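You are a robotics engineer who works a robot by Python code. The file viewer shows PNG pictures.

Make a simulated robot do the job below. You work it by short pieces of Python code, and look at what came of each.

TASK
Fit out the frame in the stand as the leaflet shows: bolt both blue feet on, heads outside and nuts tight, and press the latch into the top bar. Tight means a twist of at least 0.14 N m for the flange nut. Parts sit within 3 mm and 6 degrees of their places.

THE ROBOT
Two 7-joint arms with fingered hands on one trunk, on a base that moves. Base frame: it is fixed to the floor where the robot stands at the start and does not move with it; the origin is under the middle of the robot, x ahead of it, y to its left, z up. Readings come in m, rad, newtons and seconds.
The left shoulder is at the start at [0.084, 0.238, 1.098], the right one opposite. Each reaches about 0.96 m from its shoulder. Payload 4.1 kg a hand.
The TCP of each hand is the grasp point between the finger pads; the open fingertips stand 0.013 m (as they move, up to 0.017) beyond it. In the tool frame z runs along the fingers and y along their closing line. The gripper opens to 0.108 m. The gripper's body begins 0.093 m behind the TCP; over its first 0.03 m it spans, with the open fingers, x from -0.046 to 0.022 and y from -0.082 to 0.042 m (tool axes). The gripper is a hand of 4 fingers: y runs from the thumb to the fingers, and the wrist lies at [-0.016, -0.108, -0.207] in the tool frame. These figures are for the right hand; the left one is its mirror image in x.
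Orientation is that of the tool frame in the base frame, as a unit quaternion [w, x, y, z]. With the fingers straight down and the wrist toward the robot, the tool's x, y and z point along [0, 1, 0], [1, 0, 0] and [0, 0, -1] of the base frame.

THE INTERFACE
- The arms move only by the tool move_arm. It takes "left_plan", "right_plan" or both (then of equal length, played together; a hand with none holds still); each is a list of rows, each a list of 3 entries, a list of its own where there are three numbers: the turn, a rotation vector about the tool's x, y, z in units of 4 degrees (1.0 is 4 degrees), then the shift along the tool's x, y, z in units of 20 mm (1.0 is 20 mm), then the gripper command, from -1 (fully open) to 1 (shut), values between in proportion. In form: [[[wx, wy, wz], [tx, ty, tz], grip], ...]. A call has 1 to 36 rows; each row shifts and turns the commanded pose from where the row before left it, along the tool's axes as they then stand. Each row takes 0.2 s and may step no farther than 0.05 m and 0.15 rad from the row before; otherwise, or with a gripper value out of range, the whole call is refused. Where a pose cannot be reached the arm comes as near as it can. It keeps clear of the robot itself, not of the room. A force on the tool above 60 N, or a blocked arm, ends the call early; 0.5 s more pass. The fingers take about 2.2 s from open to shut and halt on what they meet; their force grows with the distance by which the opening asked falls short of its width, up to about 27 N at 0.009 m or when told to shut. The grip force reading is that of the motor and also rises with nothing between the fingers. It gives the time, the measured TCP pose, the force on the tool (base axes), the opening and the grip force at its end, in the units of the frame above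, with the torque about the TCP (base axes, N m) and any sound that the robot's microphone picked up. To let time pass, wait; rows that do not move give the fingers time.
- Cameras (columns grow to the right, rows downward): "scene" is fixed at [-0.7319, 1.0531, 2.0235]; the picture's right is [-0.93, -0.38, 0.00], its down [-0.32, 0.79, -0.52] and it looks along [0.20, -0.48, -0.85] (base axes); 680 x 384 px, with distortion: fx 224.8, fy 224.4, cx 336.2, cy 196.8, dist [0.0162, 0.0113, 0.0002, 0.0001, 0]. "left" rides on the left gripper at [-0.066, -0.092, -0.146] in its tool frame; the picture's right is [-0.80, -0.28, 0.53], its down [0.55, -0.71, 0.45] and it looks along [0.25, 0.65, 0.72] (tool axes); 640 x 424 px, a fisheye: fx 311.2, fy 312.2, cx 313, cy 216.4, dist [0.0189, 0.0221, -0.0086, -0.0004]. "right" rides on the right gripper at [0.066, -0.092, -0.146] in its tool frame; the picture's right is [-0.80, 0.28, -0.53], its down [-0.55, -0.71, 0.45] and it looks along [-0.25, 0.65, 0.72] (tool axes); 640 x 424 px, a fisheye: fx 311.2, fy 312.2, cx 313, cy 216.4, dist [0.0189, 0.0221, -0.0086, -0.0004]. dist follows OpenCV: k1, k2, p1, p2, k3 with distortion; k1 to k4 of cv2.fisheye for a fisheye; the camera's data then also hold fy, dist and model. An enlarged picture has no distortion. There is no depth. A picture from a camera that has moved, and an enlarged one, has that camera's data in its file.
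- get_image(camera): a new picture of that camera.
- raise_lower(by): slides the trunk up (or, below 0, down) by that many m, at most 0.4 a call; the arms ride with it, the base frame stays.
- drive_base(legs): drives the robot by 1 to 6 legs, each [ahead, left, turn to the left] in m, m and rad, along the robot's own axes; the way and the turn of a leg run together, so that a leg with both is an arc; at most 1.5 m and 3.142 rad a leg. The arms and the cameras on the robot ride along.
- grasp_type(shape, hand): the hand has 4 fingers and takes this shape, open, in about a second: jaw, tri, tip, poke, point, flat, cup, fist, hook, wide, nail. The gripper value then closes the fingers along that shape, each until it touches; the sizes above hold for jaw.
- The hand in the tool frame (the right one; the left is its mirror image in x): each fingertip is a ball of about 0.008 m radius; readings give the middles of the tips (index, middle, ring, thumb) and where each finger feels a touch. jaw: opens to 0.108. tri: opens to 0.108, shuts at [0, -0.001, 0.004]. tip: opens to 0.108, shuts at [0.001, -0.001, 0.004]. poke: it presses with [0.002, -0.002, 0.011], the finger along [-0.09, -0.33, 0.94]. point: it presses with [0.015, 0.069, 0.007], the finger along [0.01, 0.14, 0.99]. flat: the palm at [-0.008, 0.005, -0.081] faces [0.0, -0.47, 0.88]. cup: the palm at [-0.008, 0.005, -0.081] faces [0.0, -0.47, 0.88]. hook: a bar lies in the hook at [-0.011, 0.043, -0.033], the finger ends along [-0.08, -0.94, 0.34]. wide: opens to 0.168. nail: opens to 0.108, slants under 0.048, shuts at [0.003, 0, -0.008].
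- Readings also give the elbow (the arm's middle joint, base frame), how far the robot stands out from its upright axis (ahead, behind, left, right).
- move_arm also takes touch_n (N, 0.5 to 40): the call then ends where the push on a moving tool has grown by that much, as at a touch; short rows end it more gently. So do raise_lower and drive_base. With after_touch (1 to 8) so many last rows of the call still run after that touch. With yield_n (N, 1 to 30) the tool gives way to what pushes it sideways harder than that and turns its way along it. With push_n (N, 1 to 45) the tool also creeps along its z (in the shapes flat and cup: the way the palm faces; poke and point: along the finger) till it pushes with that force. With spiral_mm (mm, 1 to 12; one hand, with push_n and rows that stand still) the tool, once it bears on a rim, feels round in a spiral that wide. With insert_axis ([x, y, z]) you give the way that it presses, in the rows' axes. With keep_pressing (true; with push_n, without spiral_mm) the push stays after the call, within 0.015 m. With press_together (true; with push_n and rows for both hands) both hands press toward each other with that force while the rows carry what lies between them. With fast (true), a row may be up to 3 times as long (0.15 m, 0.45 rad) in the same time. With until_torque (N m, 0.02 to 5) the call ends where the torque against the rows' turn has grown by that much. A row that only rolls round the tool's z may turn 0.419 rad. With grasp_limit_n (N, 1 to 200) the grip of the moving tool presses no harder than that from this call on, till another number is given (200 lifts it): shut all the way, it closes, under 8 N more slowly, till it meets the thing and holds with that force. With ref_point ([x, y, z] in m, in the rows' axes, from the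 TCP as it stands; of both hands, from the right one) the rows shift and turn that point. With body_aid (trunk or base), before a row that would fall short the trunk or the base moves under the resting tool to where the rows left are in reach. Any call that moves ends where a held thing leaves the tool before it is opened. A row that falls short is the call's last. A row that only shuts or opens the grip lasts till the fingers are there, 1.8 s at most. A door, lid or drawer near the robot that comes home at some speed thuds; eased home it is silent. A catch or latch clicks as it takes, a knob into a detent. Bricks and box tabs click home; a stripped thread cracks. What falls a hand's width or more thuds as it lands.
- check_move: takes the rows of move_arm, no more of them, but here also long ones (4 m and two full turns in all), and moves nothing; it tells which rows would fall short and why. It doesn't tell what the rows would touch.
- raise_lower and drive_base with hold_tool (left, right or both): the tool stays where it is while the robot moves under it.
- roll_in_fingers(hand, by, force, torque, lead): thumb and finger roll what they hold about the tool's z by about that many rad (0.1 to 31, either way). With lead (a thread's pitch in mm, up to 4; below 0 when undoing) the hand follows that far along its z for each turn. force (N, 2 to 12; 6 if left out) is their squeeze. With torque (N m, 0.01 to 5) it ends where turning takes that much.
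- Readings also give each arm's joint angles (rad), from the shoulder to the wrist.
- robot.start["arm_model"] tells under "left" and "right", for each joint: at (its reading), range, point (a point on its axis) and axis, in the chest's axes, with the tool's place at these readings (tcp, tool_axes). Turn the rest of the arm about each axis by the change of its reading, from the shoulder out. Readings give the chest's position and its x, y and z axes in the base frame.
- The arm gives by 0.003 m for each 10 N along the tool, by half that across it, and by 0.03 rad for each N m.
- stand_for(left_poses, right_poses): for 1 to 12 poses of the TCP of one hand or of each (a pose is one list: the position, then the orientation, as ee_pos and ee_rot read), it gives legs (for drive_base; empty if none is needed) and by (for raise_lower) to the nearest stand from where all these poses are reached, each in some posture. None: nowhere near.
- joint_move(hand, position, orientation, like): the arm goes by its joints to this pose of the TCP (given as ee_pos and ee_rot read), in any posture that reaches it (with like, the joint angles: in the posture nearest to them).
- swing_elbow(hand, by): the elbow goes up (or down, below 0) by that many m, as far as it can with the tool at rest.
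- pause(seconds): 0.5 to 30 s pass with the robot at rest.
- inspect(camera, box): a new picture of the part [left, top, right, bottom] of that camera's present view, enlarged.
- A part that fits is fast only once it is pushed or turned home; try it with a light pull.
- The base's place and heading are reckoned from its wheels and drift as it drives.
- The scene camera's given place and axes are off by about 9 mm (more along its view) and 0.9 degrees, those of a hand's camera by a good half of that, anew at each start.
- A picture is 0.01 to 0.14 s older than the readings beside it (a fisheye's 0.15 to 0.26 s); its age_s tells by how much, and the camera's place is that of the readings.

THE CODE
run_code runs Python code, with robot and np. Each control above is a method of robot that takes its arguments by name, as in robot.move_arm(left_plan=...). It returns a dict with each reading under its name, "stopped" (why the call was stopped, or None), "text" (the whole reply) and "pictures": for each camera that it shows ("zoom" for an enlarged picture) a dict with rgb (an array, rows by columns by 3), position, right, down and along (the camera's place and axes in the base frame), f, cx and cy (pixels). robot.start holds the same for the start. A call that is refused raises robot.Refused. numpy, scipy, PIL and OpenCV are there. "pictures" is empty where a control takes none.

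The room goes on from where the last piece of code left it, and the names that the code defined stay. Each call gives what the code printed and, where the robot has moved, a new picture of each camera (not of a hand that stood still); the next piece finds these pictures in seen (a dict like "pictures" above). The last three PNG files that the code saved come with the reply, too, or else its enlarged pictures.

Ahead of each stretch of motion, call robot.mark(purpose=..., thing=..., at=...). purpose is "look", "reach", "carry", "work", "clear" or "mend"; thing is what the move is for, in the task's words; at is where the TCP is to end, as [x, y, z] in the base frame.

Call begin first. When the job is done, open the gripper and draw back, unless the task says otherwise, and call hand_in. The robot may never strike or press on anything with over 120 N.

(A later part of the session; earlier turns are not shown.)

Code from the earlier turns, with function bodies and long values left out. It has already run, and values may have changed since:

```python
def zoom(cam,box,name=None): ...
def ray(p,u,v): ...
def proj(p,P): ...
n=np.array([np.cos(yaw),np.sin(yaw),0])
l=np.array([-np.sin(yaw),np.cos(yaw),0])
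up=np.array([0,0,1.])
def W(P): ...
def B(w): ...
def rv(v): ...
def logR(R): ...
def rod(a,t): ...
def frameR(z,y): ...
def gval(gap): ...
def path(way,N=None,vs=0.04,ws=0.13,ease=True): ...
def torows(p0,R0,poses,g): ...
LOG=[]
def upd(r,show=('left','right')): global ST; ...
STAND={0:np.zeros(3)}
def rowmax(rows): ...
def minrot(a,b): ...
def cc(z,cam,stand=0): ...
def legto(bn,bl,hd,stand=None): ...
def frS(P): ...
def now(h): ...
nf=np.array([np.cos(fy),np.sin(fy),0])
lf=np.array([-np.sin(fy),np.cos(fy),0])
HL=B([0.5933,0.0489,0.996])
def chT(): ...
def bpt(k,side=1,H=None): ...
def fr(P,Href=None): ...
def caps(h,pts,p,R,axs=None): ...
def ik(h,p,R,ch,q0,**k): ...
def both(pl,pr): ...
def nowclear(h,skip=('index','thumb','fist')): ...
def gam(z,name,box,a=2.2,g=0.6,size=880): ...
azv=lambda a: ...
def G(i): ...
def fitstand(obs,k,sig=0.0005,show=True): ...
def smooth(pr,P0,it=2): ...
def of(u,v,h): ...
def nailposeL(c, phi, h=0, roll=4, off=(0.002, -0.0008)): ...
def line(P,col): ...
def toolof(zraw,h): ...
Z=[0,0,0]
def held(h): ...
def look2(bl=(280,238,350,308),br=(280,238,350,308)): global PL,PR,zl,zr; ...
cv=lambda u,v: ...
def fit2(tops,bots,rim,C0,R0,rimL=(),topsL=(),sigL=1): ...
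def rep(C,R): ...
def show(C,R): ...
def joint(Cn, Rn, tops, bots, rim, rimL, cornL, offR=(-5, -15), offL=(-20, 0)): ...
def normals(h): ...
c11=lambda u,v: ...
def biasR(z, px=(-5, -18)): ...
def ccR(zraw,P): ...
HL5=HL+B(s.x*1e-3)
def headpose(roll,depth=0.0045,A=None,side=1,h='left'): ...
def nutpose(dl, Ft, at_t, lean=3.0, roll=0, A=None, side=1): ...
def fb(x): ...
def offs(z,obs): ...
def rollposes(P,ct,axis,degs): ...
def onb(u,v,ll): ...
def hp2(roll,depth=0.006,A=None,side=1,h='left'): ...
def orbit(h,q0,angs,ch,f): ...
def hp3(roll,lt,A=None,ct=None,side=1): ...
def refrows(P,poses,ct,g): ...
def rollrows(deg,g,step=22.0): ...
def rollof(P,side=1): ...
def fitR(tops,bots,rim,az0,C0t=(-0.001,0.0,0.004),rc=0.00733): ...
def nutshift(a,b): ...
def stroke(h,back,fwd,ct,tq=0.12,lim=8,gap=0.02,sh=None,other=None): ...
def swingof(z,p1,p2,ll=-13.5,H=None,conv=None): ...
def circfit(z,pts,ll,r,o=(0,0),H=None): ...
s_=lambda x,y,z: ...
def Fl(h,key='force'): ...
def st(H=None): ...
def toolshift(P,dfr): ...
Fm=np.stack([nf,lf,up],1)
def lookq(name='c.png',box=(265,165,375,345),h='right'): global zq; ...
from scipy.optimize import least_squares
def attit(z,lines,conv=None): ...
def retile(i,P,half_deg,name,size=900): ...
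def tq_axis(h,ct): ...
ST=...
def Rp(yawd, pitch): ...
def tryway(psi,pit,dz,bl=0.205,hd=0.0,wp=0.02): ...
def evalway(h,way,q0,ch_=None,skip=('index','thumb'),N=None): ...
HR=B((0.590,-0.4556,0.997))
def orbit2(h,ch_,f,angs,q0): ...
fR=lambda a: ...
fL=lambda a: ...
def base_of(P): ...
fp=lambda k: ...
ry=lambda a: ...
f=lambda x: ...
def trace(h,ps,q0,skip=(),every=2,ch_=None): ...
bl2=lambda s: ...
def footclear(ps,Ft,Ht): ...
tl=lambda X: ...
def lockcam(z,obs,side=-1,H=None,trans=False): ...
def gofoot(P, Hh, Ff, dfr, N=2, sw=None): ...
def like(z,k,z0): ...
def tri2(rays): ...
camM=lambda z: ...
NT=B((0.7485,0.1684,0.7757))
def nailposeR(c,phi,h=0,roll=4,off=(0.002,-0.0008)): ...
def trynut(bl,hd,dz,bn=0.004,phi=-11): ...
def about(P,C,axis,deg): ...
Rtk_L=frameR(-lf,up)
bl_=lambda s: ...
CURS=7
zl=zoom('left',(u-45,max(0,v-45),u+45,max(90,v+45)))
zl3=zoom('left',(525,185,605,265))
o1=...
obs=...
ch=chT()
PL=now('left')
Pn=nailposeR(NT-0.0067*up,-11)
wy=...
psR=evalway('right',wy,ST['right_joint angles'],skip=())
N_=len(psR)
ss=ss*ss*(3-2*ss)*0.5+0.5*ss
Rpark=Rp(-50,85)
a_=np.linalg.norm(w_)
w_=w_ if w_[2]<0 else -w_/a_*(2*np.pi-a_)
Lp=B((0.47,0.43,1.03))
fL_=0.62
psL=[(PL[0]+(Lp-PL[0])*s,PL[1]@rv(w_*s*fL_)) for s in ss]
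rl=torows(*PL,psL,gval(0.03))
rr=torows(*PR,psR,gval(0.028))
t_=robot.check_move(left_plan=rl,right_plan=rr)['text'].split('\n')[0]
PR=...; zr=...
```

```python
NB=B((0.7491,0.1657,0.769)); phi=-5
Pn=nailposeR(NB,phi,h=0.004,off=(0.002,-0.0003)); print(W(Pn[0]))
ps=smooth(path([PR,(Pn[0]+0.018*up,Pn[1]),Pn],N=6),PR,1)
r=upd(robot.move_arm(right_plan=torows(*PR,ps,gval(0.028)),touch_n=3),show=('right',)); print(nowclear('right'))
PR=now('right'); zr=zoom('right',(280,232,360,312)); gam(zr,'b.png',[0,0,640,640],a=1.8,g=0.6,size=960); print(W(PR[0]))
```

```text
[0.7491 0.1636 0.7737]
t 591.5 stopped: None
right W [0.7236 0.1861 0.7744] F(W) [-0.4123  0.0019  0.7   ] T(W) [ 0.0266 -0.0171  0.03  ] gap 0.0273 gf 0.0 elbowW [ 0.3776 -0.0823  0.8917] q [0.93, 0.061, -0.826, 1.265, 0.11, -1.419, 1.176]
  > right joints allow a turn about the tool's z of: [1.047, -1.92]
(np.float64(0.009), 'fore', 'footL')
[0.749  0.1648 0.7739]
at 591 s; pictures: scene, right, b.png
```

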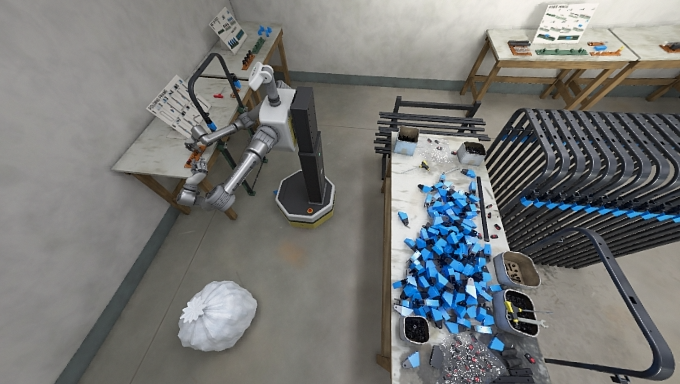

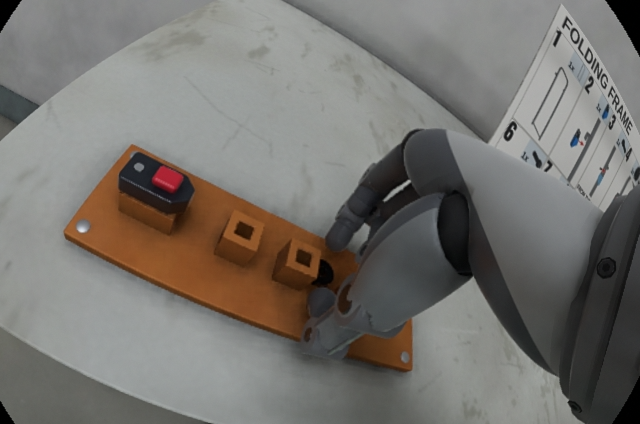

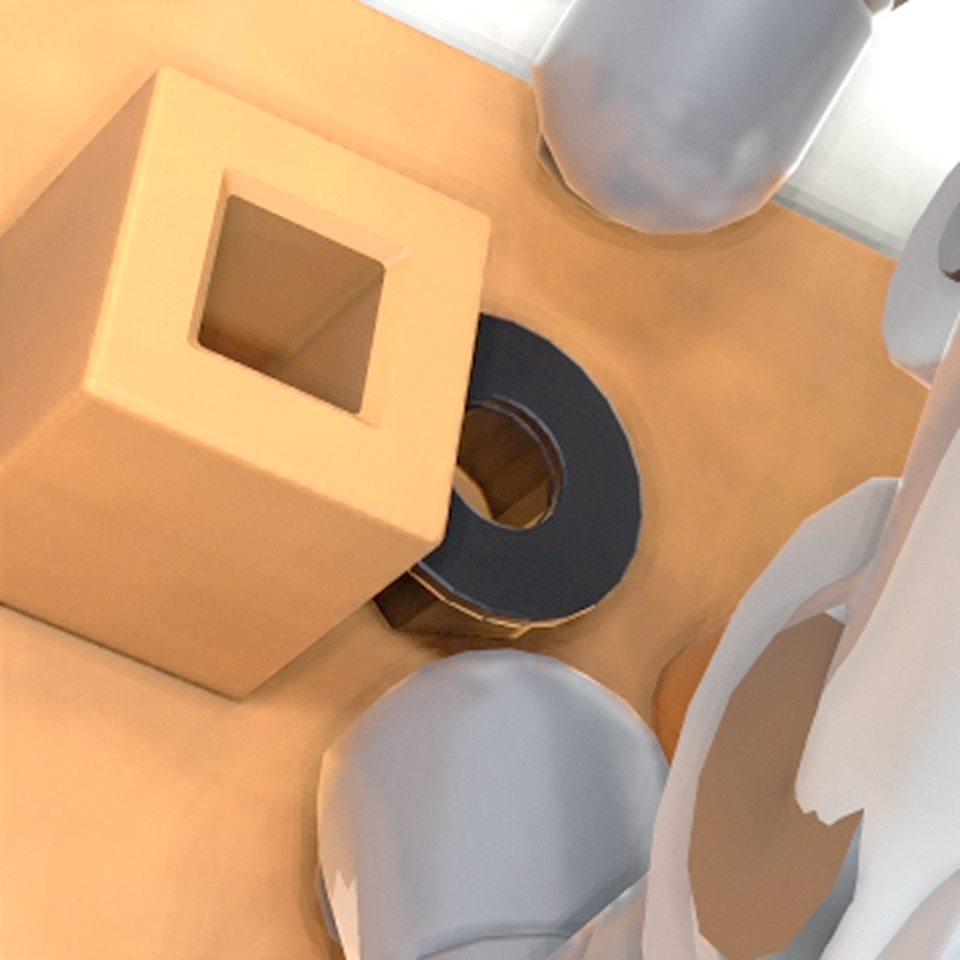

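```python
def flange_at(q_,pts,z=0.7757):
    X=np.array([(lambda o,d:o+d*(z-o[2])/d[2])(*ray(q_,*cv(*p))) for p in pts]); s=least_squares(lambda x:np.linalg.norm(X[:,:2]-x[:2],axis=1)-x[2],[*X[:,:2].mean(0),0.0086]); print('r',s.x[2].round(4),(s.fun*1000).round(1)); return np.array([*s.x[:2],z])
rim=[(480,312),(540,335),(600,385),(635,455),(641,520),(620,580),(590,607),(530,620),(470,603),(420,565)]
for q_ in (cc(zr,'right',CURS),ccR(zr,PR)):
    C=flange_at(q_,rim); print(W(C).round(4),(PR[1].T@(C-PR[0])*1000).round(1))
    onz=lambda p,z:(lambda o,d:W(o+d*(z-o[2])/d[2]))(*ray(q_,*cv(*p)))
    print('  block',onz((441,541),0.789).round(4),onz((238,698),0.769).round(4),'corner',onz((392,628),0.7695).round(4),onz((522,635),0.7695).round(4))
print((np.array(ST['right_fingertips'])*1000).round(1))
for t in np.array(ST['right_fingertips'])[[0,3]]: print(((proj(q_,[PR[0]+PR[1]@t])[0]+0.5)*1.5-0.5).round(0))
for i,e in enumerate(LOG):
    if e.get('left_shape')=='nail' and 85<i<100: print(i,e['t'],np.round(e['left_ee_pos'],4),e['left_finger_gap'],e['left_grip_force'],e['left_force'],e.get('left_touch'),(np.array(e['left_fingertips'])[[0,3]]*1000).round(1).tolist(),(e['stopped'] or '')[:20])
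```

```text
r 0.0085 [-0.  -0.1  0.1  0.  -0.1 -0.  -0.   0.   0.  -0. ]
[0.7501 0.167  0.7757] [ 2.4  1.  -1.5]
  block [0.7355 0.1764 0.789 ] [0.7357 0.1762 0.769 ] corner [0.7424 0.1688 0.7695] [0.745  0.1614 0.7695]
r 0.0085 [-0.  -0.1  0.1  0.  -0.1 -0.  -0.  -0.   0.   0. ]
[0.7492 0.1666 0.7757] [ 1.9  0.1 -1.6]
  block [0.7347 0.176  0.789 ] [0.7348 0.1758 0.769 ] corner [0.7415 0.1684 0.7695] [0.744  0.1609 0.7695]
[[  2.   21.3  -7.8]
 [ -9.2  -3.7 -51.6]
 [-27.4  -6.8 -60.3]
 [  0.4 -22.9  -8.8]]
[666.  95.]
[486. 850.]
86 228.8 [0.4057 0.4943 0.9999] 0.0602 0.0 [0.3, 0.5, 1.2] None [[0.1, 37.1, -0.7], [3.0, -38.4, -3.8]] stopped in row 8 (ri
87 230.4 [0.4053 0.4944 1.    ] 0.0602 0.0 [0.2, -0.8, 0.5] None [[0.1, 37.1, -0.7], [3.0, -38.4, -3.8]] 
88 231.7 [0.4058 0.4943 0.9999] 0.0602 0.1 [-0.1, 0.2, 0.3] None [[0.1, 37.1, -0.7], [3.0, -38.4, -3.8]] 
89 233.1 [0.4056 0.4943 1.    ] 0.0602 0.1 [-0.3, -0.1, -0.3] None [[0.1, 37.1, -0.7], [3.0, -38.4, -3.8]] 
90 234.2 [0.4056 0.4943 1.    ] 0.0602 0.0 [0.5, -0.5, 0.7] None [[0.1, 37.1, -0.7], [3.0, -38.4, -3.8]] stopped in row 3 (ri
91 240.2 [0.4791 0.3452 0.5606] 0.0289 0.1 [0.6, -0.1, 0.1] None [[-1.4, 23.1, -7.4], [-0.4, -22.6, -7.8]] 
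92 245.8 [0.4783 0.3466 0.1618] 0.0289 0.0 [0.3, -0.3, 0.9] None [[-1.4, 23.1, -7.4], [-0.4, -22.6, -7.8]] 
93 255.5 [0.4786 0.3466 0.0817] 0.0289 0.0 [-0.6, 0.2, 0.6] None [[-1.4, 23.1, -7.4], [-0.4, -22.6, -7.8]] 
94 258.0 [0.6283 0.3015 0.0211] 0.0273 0.1 [-0.6, -0.2, -0.4] None [[-1.0, 21.9, -7.2], [0.2, -21.6, -8.6]] 
95 264.6 [0.6294 0.2996 0.0013] 0.0273 0.1 [0.3, 0.0, 0.9] [None, None, None, [-0.0054, -0.0181, 0.0012]] [[-1.0, 21.9, -7.2], [-0.1, -21.9, -9.3]] stopped in row 6 (le
96 269.2 [0.6292 0.2991 0.0017] 0.0124 5.0 [-0.5, 1.5, 2.8] [[-0.0033, 0.0079, -0.0041], None, None, [-0.0011, -0.0063, -0.0062]] [[-3.1, 14.0, -8.5], [-1.0, -13.4, -10.2]] 
97 270.7 [0.6297 0.3002 0.0196] 0.009 5.1 [0.2, 0.3, 0.2] [[0.0006, 0.0084, -0.001], None, None, [0.0029, -0.0057, -0.0013]] [[-2.6, 10.8, -7.0], [-1.9, -12.1, -10.8]] 
98 280.4 [0.4578 0.3408 0.1799] 0.0056 5.2 [-0.2, -1.1, -0.5] [[0.0016, 0.0065, -0.0003], None, None, [0.003, -0.0062, -0.0009]] [[-2.6, 10.8, -7.0], [-1.8, -12.3, -9.4]] 
99 288.1 [0.4583 0.341  0.5813] 0.0046 5.4 [0.7, -0.6, 1.2] [[0.0012, 0.0066, -0.0005], None, None, [0.0022, -0.006, -0.0012]] [[-2.6, 10.8, -7.0], [-2.3, -11.9, -9.1]]
at 591 s; pictures: none, as the robot has not moved
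```

```python
d=PR[1].T@(-up)
r=upd(robot.move_arm(right_plan=[[Z,s_(*(d*2.2)),gval(0.028)]]+[[Z,s_(*(d*1.3)),gval(0.028)]]*4,touch_n=2.5),show=('right',))
if r['stopped'] and r.get('right_touch') and all(t is None or t[2]>-0.002 for t in r['right_touch']):
    r=upd(robot.move_arm(right_plan=[[Z,Z,1.0]]*4,grasp_limit_n=5,push_n=3),show=('right',))
print((np.array(ST['right_fingertips'])*1000).round(1))
PR=now('right'); zr=zoom('right',(280,232,360,312)); gam(zr,'b.png',[0,0,640,640],a=1.8,g=0.6,size=960); print(W(PR[0]))
```

```text
t 593.2 stopped: stopped in row 5 (right hand): the force on the tool changed by as much as was asked; the commanded pose now lies on the row's line, as far along as the tool got
right W [0.7237 0.1841 0.7701] F(W) [0.076 0.703 0.4  ] T(W) [-0.0095  0.0437 -0.03  ] gap 0.028 gf 0.1 elbowW [ 0.3792 -0.0848  0.8876] q [0.923, 0.061, -0.827, 1.26, 0.106, -1.41, 1.176]
  > right_touch: [-, -, -, [0.005, -0.0202, 0.0012]]
  > right joints allow a turn about the tool's z of: [1.047, -1.92]
  > stopped in row 5 (right hand): the force on the tool changed by as much as was asked; the commanded pose now lies on the row's line, as far along as the tool got
t 595.3 stopped: None
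right W [0.7249 0.184  0.7708] F(W) [0.  0.  4.1] T(W) [-0.0146 -0.0169  0.    ] gap 0.0107 gf 4.8 elbowW [ 0.3792 -0.0848  0.8876] q [0.925, 0.061, -0.826, 1.26, 0.105, -1.41, 1.176]
  > right_touch: [[0.0022, 0.0072, -0.0034], -, -, [0.002, -0.0083, -0.0044]]
  > right joints allow a turn about the tool's z of: [1.047, -1.92]
[[  3.8  11.6  -8.1]
 [ -8.9  -2.4 -61.7]
 [-27.3  -6.6 -68.1]
 [  0.5 -12.6  -9.2]]
[0.7496 0.1633 0.7711]
at 595 s; pictures: scene, right, b.png
```

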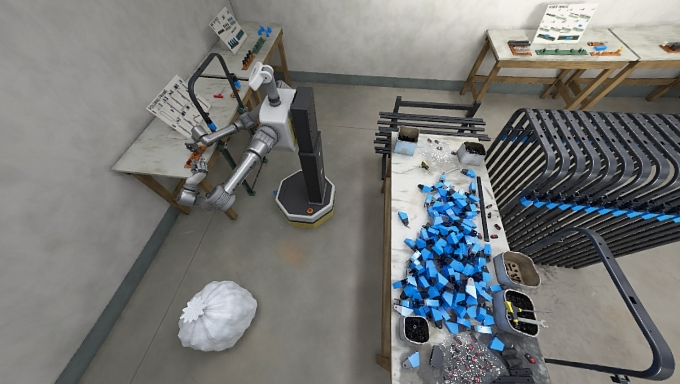

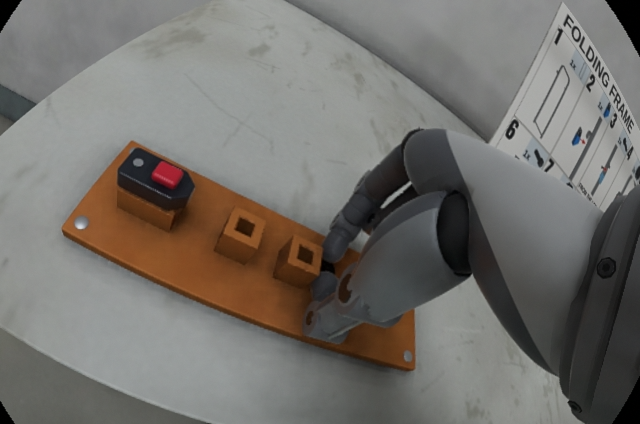

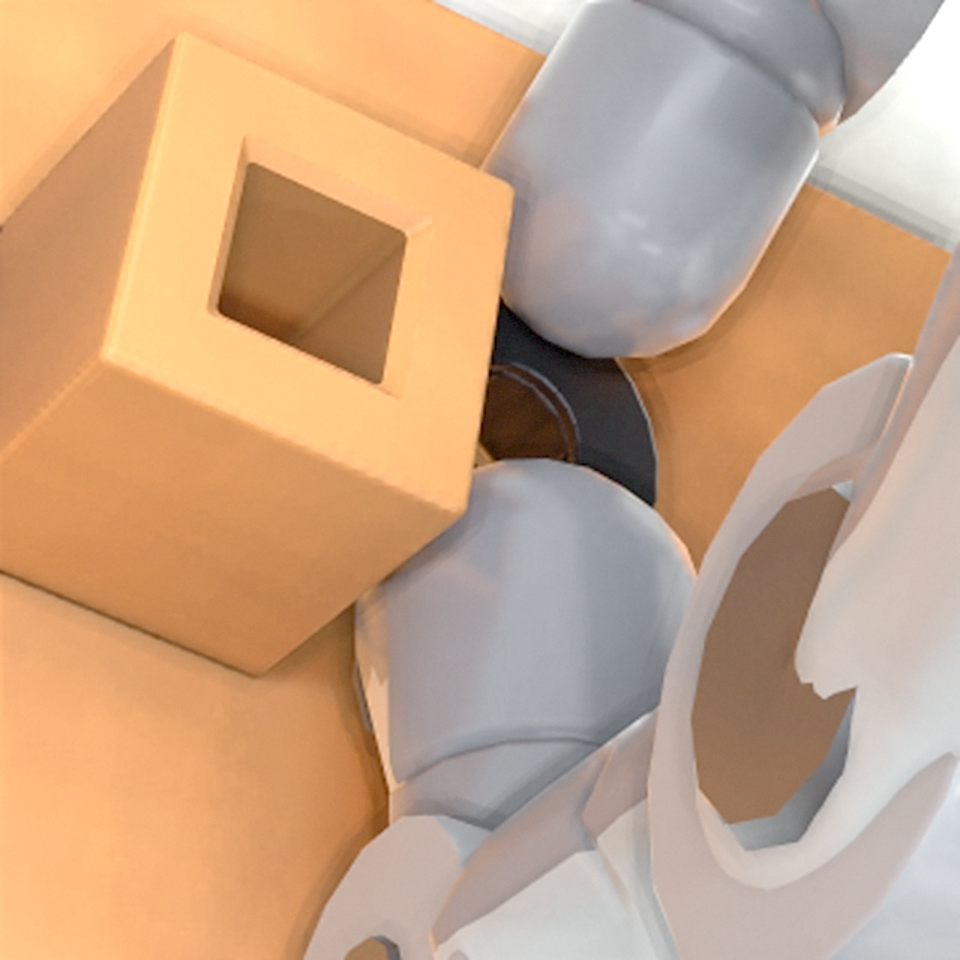

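```python
robot.mark(purpose='carry',thing='flange nut',at=base_of(HR+0.03*lf))
mv=lambda dl_,dz_:[Z,s_(*(PR[1].T@(dl_*l+dz_*up))),1.0]
r=upd(robot.move_arm(right_plan=[mv(-0.8,2.0),mv(-0.8,4.0),mv(-0.5,7.0),mv(0,6.0)]),show=('right',))
print((np.array(ST['right_fingertips'])*1000).round(1))
PR=now('right'); zr=zoom('right',(280,232,360,312)); gam(zr,'b.png',[0,0,640,640],a=1.8,g=0.6,size=960); print(W(PR[0]))
```

```text
t 596.5 stopped: None
right W [0.7242 0.1828 0.7876] F(W) [ 0.4389  0.5073 -0.1   ] T(W) [-0.0485  0.0123 -0.01  ] gap 0.0075 gf 5.2 elbowW [ 0.3815 -0.0836  0.8969] q [0.939, 0.066, -0.806, 1.292, 0.115, -1.45, 1.161]
  > right_touch: [[0.0027, 0.0078, -0.0013], -, -, [0.0014, -0.0064, -0.0006]]
  > right joints allow a turn about the tool's z of: [1.047, -1.92]
[[  2.6  10.5  -8.4]
 [ -8.9  -2.4 -61.7]
 [-26.9  -5.  -68.5]
 [  2.4 -12.5  -8.9]]
[0.7493 0.1616 0.7875]
at 597 s; pictures: scene, right, b.png
```

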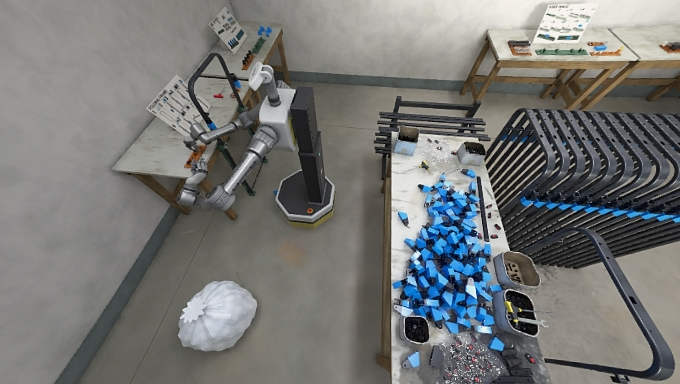

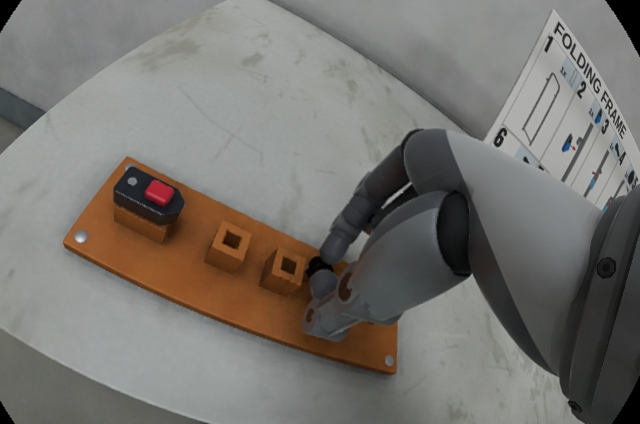

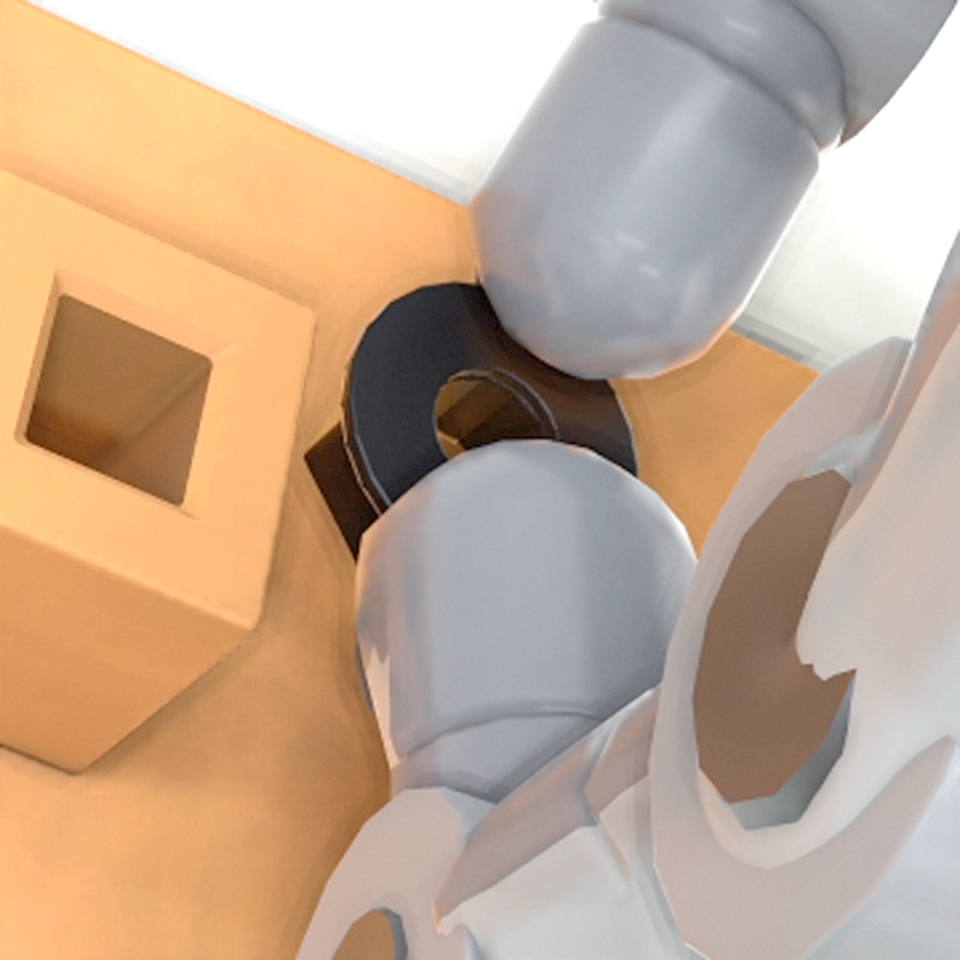

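```python
from scipy.spatial.transform import Rotation as Rot
q2R=lambda q:Rot.from_quat([q[1],q[2],q[3],q[0]]).as_matrix()
q_=ccR(zr,PR)
def fitring(q_,P,rings,C0,a0=(0,0,1)):
    def un(x): a=np.array([x[3],x[4],1.0]); return P[0]+P[1]@x[:3],P[1]@a/np.linalg.norm(a)
    def f(x):
        C,a=un(x); r=[]
        for pts,rad in rings:
            for p in pts:
                o,d=ray(q_,*cv(*p)); X=o+d*((C-o)@a)/(d@a); r.append((np.linalg.norm(X-C)-rad)/0.0001)
        return np.r_[r,(x[2]-C0[2])/0.0007]
    s=least_squares(f,np.r_[C0,a0[:2]],x_scale=1e-3); print((s.x[:3]*1000).round(1),'axis',s.x[3:].round(2),s.fun.round(1)); return s.x
xr=fitring(q_,PR,[([(480,284),(420,288),(370,322),(347,385),(355,450),(387,503),(612,382),(633,440)],0.0085)],[0.002,0,-0.002])
Rz5=rod(up,STAND[5][2])
for i in range(100,109):
    e=LOG[i]; RL=Rz5@q2R(e['left_ee_rot']); RR=Rz5@q2R(e['right_ee_rot'])
    print(i,e['t'],'L z',(Fm.T@RL[:,2]).round(2),'y',(Fm.T@RL[:,1]).round(2),'| R z',(Fm.T@RR[:,2]).round(2),'y',(Fm.T@RR[:,1]).round(2),'L',fr(frS((np.array(e['left_ee_pos']),np.eye(3)))[0] if False else Rz5@np.array(e['left_ee_pos'])+np.array([*STAND[5][:2],0]),HL5),'R',fr(Rz5@np.array(e['right_ee_pos'])+np.array([*STAND[5][:2],0]),HL5),e['left_finger_gap'],e['right_finger_gap'],e.get('right_touch'))
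```

```text
[ 2.8  1.4 -1.7] axis [-0.11 -0.08] [ 0.4 -0.6 -0.5  0.   1.1 -1.   0.6 -0.9  0.4]
100 289.1 L z [ 0.05 -0.08 -0.99] y [ 0.97 -0.25  0.07] | R z [-0.    0.99  0.12] y [-0.   -0.12  0.99] L [ -44.5  158.5 -414.8] R [-111.6 -110.6  -16.4] 0.005 0.1014 None
101 296.3 L z [ 0.11 -0.99  0.02] y [ 0.96  0.1  -0.26] | R z [-0.01  0.99  0.11] y [-0.   -0.11  0.99] L [-75.2 -35.2   1.1] R [-73.2 -64.5  -1.3] 0.0051 0.0264 None
102 298.0 L z [ 0.11 -0.99  0.02] y [ 0.96  0.1  -0.26] | R z [0.02 0.99 0.1 ] y [-0.09 -0.1   0.99] L [-75.2 -35.5   0.9] R [-72.9 -39.8   3.6] 0.005 0.0226 None
103 299.9 L z [ 0.11 -0.99  0.02] y [ 0.96  0.1  -0.26] | R z [0.02 0.99 0.1 ] y [-0.2  -0.1   0.98] L [-75.4 -35.1   1. ] R [-74.  -43.5   2.3] 0.0046 0.0082 [[0.0019, 0.0055, 0.007], None, None, [0.0008, -0.0079, 0.0036]]
104 300.8 L z [ 0.11 -0.99  0.03] y [ 0.96  0.1  -0.26] | R z [0.02 0.99 0.1 ] y [-0.2  -0.1   0.98] L [-75.5 -35.2   0.8] R [-73.9 -43.3   2.4] 0.0044 0.0076 [[0.0014, 0.0055, 0.0069], None, None, [0.0012, -0.0093, 0.0028]]
105 305.5 L z [ 0.08 -1.    0.  ] y [ 0.91  0.07 -0.42] | R z [0.03 1.   0.09] y [-0.   -0.09  1.  ] L [-0.6 17.2 -3.2] R [  0.2 -34.5  -3. ] 0.005 0.0065 [[0.001, 0.0054, 0.0048], None, None, [0.0008, -0.0077, 0.004]]
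106 308.0 L z [ 0.08 -1.    0.  ] y [ 0.91  0.07 -0.42] | R z [0.08 0.99 0.08] y [-0.01 -0.07  1.  ] L [-0.8 17.4 -3. ] R [ -3.6 -30.2  -1.7] 0.0065 0.0073 [[0.0014, 0.0053, 0.0046], None, None, [0.0001, -0.0078, 0.0047]]
107 311.6 L z [-0.04 -1.    0.07] y [-0.1   0.08  0.99] | R z [0.07 0.99 0.08] y [-0.01 -0.08  1.  ] L [ 0.9 19.5 -1.3] R [ -3.7 -28.8  -0.3] 0.0062 0.0068 [[-0.0024, 0.0058, 0.0053], None, None, [-0.0016, -0.0053, 0.0034]]
108 312.9 L z [-0.04 -1.    0.07] y [-0.1   0.07  0.99] | R z [0.07 0.99 0.07] y [-0.01 -0.07  1.  ] L [ 2.6 19.6  1. ] R [ -2.3 -29.9  -1.7] 0.0045 0.0069 [[-0.0034, 0.0063, 0.0062], None, None, [-0.0016, -0.0045, 0.0036]]
at 597 s; pictures: none, as the robot has not moved
```

```python
PL=now('left'); PR=now('right'); ch=chT()
ya=lambda a:np.cos(np.radians(a))*nf-np.sin(np.radians(a))*up
Rdrv=frameR(azv(72)*0.985-0.17*up,ya(-55))
wy=[PR,(PR[0]+0.03*up-0.003*n,PR[1]),(B((0.665,0.182,0.868)),Rp(-5,18)),(B((0.555,0.15,0.925)),Rp(25,40)),(B((0.503,0.06,0.995)),frameR(Rp(55,63)[:,2],Rp(55,63)[:,1]+0.2*nf)),(B((0.495,0.0,1.015)),Rdrv)]
psR=evalway('right',wy,ST['right_joint angles'],skip=())
w_=logR(PL[1].T@Rp(-62,88)); print(np.degrees(w_))
psL=path([PL,(B((0.47,0.37,1.01)),Rp(-62,88))],N=len(psR)); print(both(psL,psR)); trace('left',psL,ST['left_joint angles'],every=10)
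rl=torows(*PL,psL,gval(0.024)); rr=torows(*PR,psR,1.0); print(rowmax(rl),rowmax(rr),robot.check_move(left_plan=rl,right_plan=rr)['text'].split('\n')[0])
# after the drive
sh=-0.46*l; chR=(ch[0]+sh,ch[1])
qR=np.array(ST['right_joint angles'])
for p,R in psR: qR=ik('right',p,R,ch,qR,it=8,wpost=0.02)[0]
qL=np.array(ST['left_joint angles'])
for p,R in psL: qL=ik('left',p,R,ch,qL,it=8,wpost=0.02)[0]
ztk=-lf*np.cos(np.radians(6))+up*np.sin(np.radians(6)); Rtk2=frameR(ztk,up*np.cos(0.2)-nf*np.sin(0.2))
nax=np.array([-0.11,-0.08,0.99]); Rgv=frameR(-ztk,ya(16)); Rgv=Rgv@minrot(nax/np.linalg.norm(nax),[0,0,1])
HOR=HR-0.074*nf+0.036*lf
evalway('right',[(psR[-1][0]+sh,psR[-1][1]),(HOR,Rgv)],qR,chR,skip=())
evalway('left',[(psL[-1][0]+sh,psL[-1][1]),(HOR+0.03*lf,Rtk2)],qL,chR,skip=())
```

```text
right 19 err 0.000 margin 0.11 [ 0.41  0.73 -0.85  2.4  -0.32 -0.63  1.17] clear (np.float64(0.009), 'fore', 'footL') 0 qend [ 0.09  0.72 -0.47  2.31 -0.05  0.03  1.41] elbow [ 0.14 -0.38  0.82]
[ 23.316  -11.333  -68.8236]
(np.float64(0.159), 'thumb', 'cam', 3)
0 [0.47 0.43 1.03] [ 0.61  1.47 -1.21  1.7   0.37  1.77 -0.55] e0.000 elb [0.19 0.7  1.08] wr [0.49 0.64 0.93] 0.248 cam table
10 [0.47 0.4  1.02] [ 0.4   1.49 -1.07  1.98  0.64  1.47 -0.07] e0.000 elb [0.16 0.71 1.07] wr [0.43 0.59 0.9 ] 0.287 w2 table
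18 [0.47 0.37 1.01] [ 0.25  1.54 -0.96  2.2   0.88  1.17  0.21] e0.000 elb [0.13 0.72 1.08] wr [0.39 0.56 0.91] 0.291 thumb table
(np.float64(0.07131057002768584), np.float64(0.0035954735323381407)) (np.float64(0.1234696200096033), np.float64(0.03337283487461945)) every row is in reach
right 12 err 0.016 margin 0.03 [ 0.21  0.7  -0.52  2.48  0.31 -0.66  1.98] clear (np.float64(0.009), 'index', 'footR') 11 qend [ 0.28  0.71 -0.53  2.48  0.44 -0.8   2.2 ] elbow [ 0.2  -0.83  0.83]
left 10 err 0.000 margin 0.32 [ 0.27  1.48 -0.94  2.2   0.85  1.12  0.22] clear (np.float64(0.064), 'wrist', 'footL') 4 qend [ 0.74  0.7  -1.14  1.75  0.43  1.03  0.46] elbow [0.34 0.07 0.9 ]
at 597 s; pictures: scene
```

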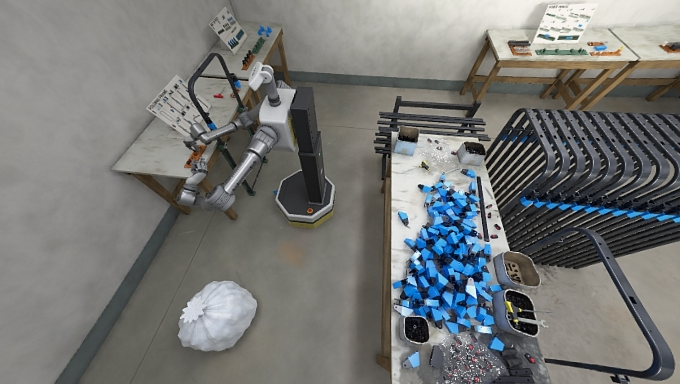

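```python
Rtk2=frameR(ztk,up); Rgv=frameR(-ztk,ya(-30)); Rgv=Rgv@minrot(nax/np.linalg.norm(nax),[0,0,1])
print([ (Fm.T@Rgv[:,i]).round(2) for i in range(3)])
for dn in (-0.074,-0.082):
    HOR=HR+dn*nf+0.036*lf
    evalway('right',[(psR[-1][0]+sh,psR[-1][1]),(HOR,Rgv)],qR,chR,skip=())
    evalway('left',[(psL[-1][0]+sh,psL[-1][1]),(HOR+0.03*lf,Rtk2)],qL,chR,skip=())
```

```text
[array([-0.5 , -0.02,  0.87]), array([ 0.87, -0.03,  0.5 ]), array([0.01, 1.  , 0.03])]
right 6 err 0.000 margin 0.21 [ 0.11  0.72 -0.49  2.3  -0.02  0.03  1.43] clear (np.float64(-0.002), 'fist', 'footR') 5 qend [ 0.21  0.7  -0.61  2.22  0.24  0.04  1.65] elbow [ 0.18 -0.83  0.82]
left 10 err 0.000 margin 0.31 [ 0.27  1.48 -0.94  2.2   0.86  1.12  0.22] clear (np.float64(0.072), 'wrist', 'footL') 3 qend [ 0.7   0.71 -1.13  1.84  0.55  0.92  0.51] elbow [0.33 0.08 0.89]
right 6 err 0.000 margin 0.21 [ 0.11  0.72 -0.49  2.3  -0.03  0.03  1.43] clear (np.float64(0.006), 'fist', 'footR') 5 qend [ 0.19  0.7  -0.6   2.24  0.23  0.03  1.65] elbow [ 0.17 -0.83  0.82]
left 10 err 0.000 margin 0.31 [ 0.27  1.48 -0.94  2.2   0.86  1.12  0.22] clear (np.float64(0.075), 'wrist', 'footL') 3 qend [ 0.68  0.72 -1.13  1.86  0.55  0.91  0.5 ] elbow [0.32 0.08 0.89]
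at 597 s; pictures: none, as the robot has not moved
```

```python
wy[-1]=(B((0.487,0.012,1.01)),frameR(azv(80)*0.99-0.12*up,ya(-45)))
psR=evalway('right',wy,ST['right_joint angles'],skip=())
psL=path([PL,(B((0.47,0.37,1.01)),Rp(-62,88))],N=len(psR))
q=np.array(ST['right_joint angles'])
for p,R in psR: q,e,pts=ik('right',p,R,ch,q,it=8,wpost=0.02)
C=caps('right',pts,p,R); nmax=max(max(W(a)[0],W(b)[0])+r_ for a,b,r_ in C.values()); print('reach in n',nmax)
rl=torows(*PL,psL,gval(0.024)); rr=torows(*PR,psR,1.0); t_=robot.check_move(left_plan=rl,right_plan=rr)['text'].split('\n')[0]; print(t_,rowmax(rr))
leg=legto(0.004,-0.36,0)
if 'short' not in t_ and nmax<0.552:
    r=upd(robot.move_arm(left_plan=rl,right_plan=rr))
    if not r['stopped'] and r.get('right_touch'):
        r=upd(robot.drive_base(legs=[leg])); CURS=8; STAND[8]=STAND[7].copy()
        PL=now('left'); PR=now('right')
        zr=zoom('right',(280,232,360,312)); gam(zr,'b.png',[0,0,640,640],a=1.8,g=0.6,size=960)
        pic=robot.get_image(camera='left')['pictures']['left']; u,v=proj(cc(pic,'left',CURS),[HR+0.005*up])[0]; print(u,v)
        zl=zoom('left',(u-35,v-35,u+35,v+35)); gam(zl,'a.png',[0,0,640,640],a=2.5,g=0.55,size=960)
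        pic=robot.get_image(camera='right')['pictures']['right']; print(proj(cc(pic,'right',CURS),[HR+0.005*up,HL])) 
```

```text
right 21 err 0.000 margin 0.11 [ 0.43  0.71 -0.87  2.4  -0.32 -0.68  1.16] clear (np.float64(0.009), 'fore', 'footL') 0 qend [ 0.11  0.75 -0.52  2.32  0.07  0.02  1.51] elbow [ 0.14 -0.39  0.83]
reach in n 0.5313787212787122
every row is in reach (np.float64(0.12112412518080529), np.float64(0.03269032926389892))
t 601.1 stopped: None
left W [0.4369 0.3818 1.0095] F(W) [-0.8018 -0.3116  0.    ] T(W) [ 0.0025  0.0097 -0.01  ] gap 0.023 gf 0.1 elbowW [0.1148 0.7086 1.1242] q [0.602, 1.616, -1.4, 2.218, 0.941, 1.309, 0.117]
right W [0.4661 0.0244 1.0107] F(W) [-0.1406  1.0678  0.3   ] T(W) [-0.0097  0.0025  0.03  ] gap 0.0037 gf 4.8 elbowW [ 0.1377 -0.3853  0.8232] q [0.112, 0.74, -0.524, 2.304, -0.056, 0.042, 1.625]
  > right_touch: [[0.0026, 0.0081, -0.0012], -, -, [0.0035, -0.0064, -0.0009]]
  > left joints allow a turn about the tool's z of: [3.491, -0.698]
  > right joints allow a turn about the tool's z of: [0.524, -6.283]
t 604.0 stopped: None
left W [ 0.451  -0.0558  1.0086] F(W) [ 0.4123 -0.0019 -0.5   ] T(W) [0.0099 0.0388 0.01  ] gap 0.023 gf 0.1 elbowW [0.1308 0.2712 1.1267] q [0.6, 1.616, -1.4, 2.218, 0.939, 1.311, 0.115]
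right W [ 0.4821 -0.4126  1.0106] F(W) [ 0.3135 -0.3895  0.1   ] T(W) [-0.0025 -0.0097  0.01  ] gap 0.0037 gf 4.5 elbowW [ 0.1542 -0.8287  0.8241] q [0.113, 0.74, -0.524, 2.306, -0.058, 0.04, 1.623]
  > right_touch: [[0.0038, 0.0078, -0.0008], -, -, [0.0041, -0.0072, -0.0008]]
473.14404603653435 313.8916660744336
[[432.2254 252.5661]
 [186.7923 323.8443]]
at 604 s; pictures: scene, right, left, b.png, a.png
```

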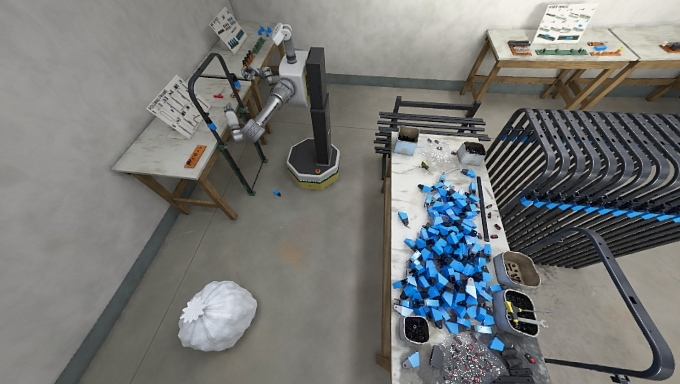

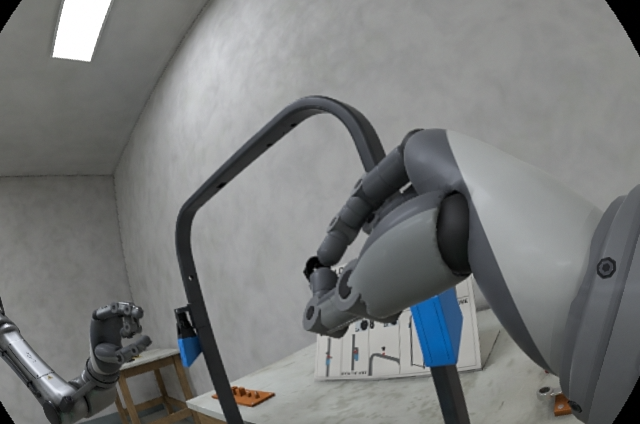

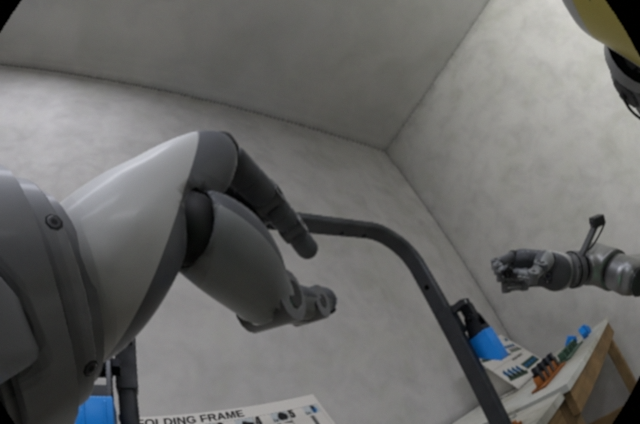

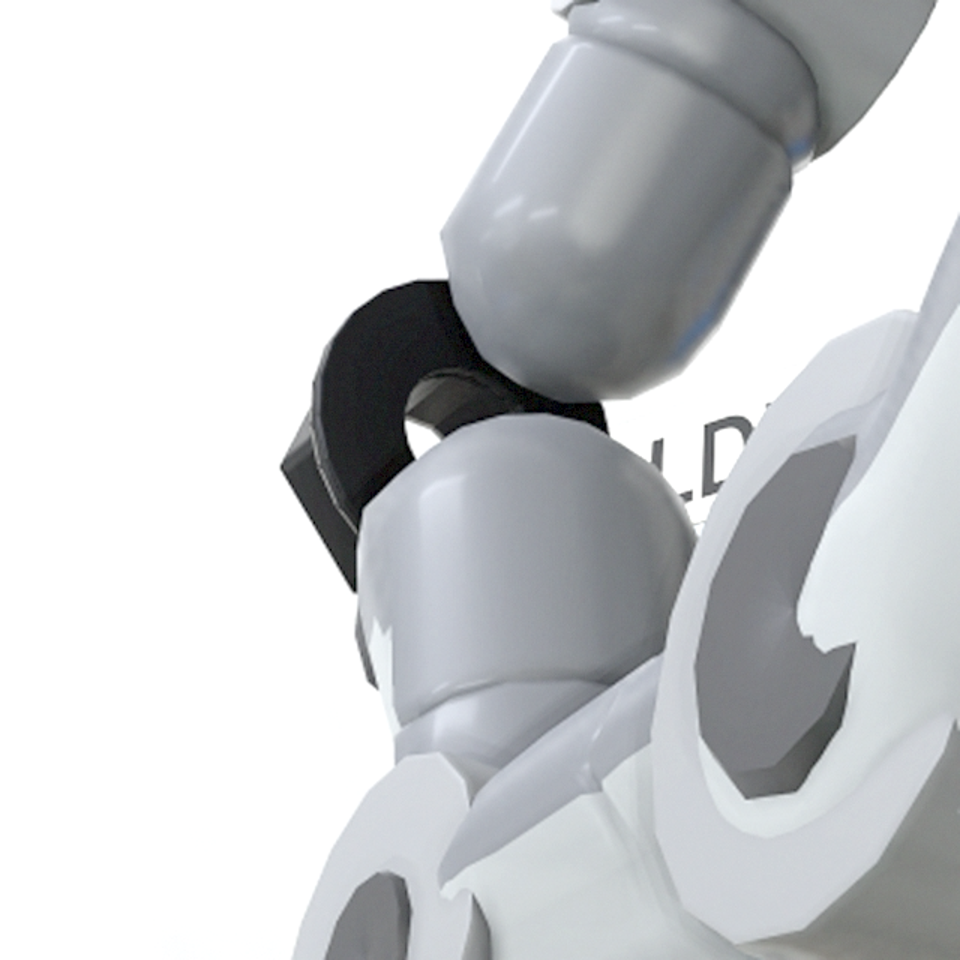

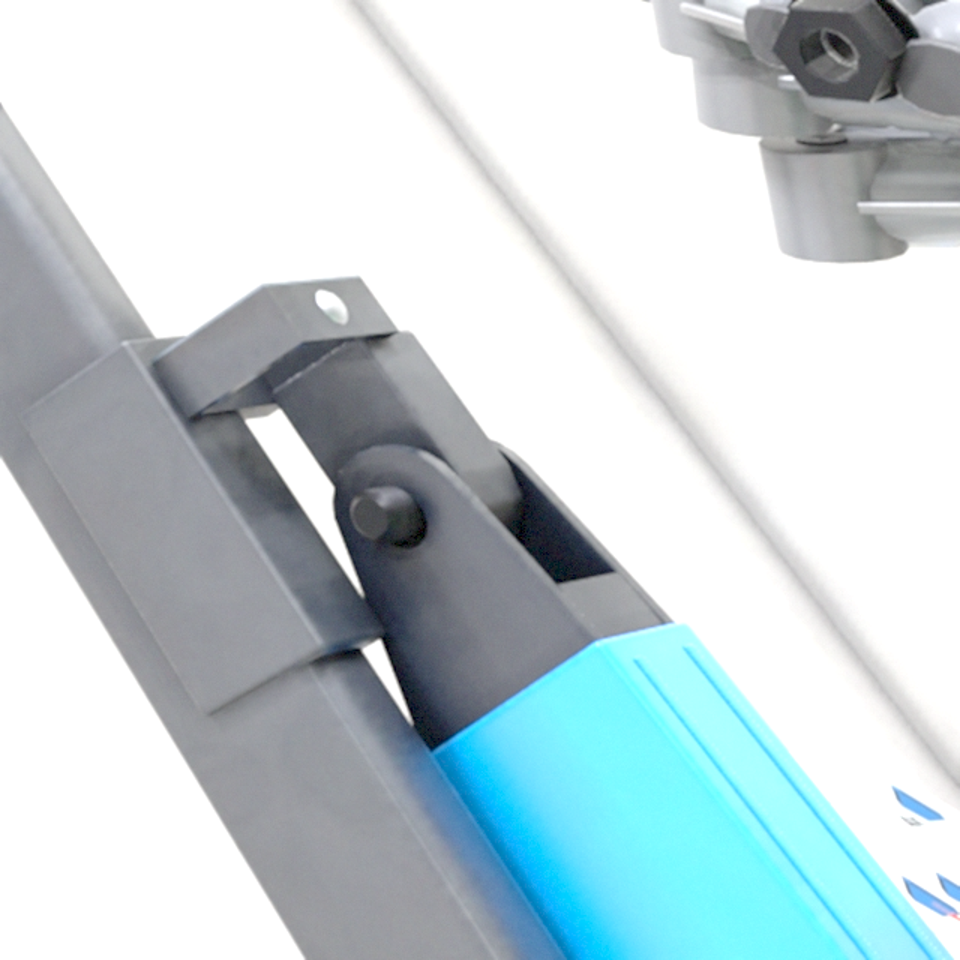

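```python
zrn=zr; zl3=zl
zln=zoom('left',(485,250,525,290)); gam(zln,'a.png',[0,0,640,640],a=2.5,g=0.55,size=960)
zr3=zoom('right',(160,300,215,355)); gam(zr3,'c.png',[0,0,640,640],a=2.5,g=0.55,size=960)
o1={'a':(359,278),'ab':(397,332),'b':(266,285),'bb':(303,341),'db':(192,417),'stfi':(126,342),'sbfi':(327,651)}
obs=[(zl3,'left',bpt(k,-1,HR),*cv(*p),1.5) for k,p in o1.items()]
S8=fitstand(obs,8)
```

```text
stand [ 0.0158  0.0067 -0.033 ] res mm [0.3 0.2 0.5 0.1 0.6 0.8 1.6]
at 604 s; pictures: a.png, c.png
```

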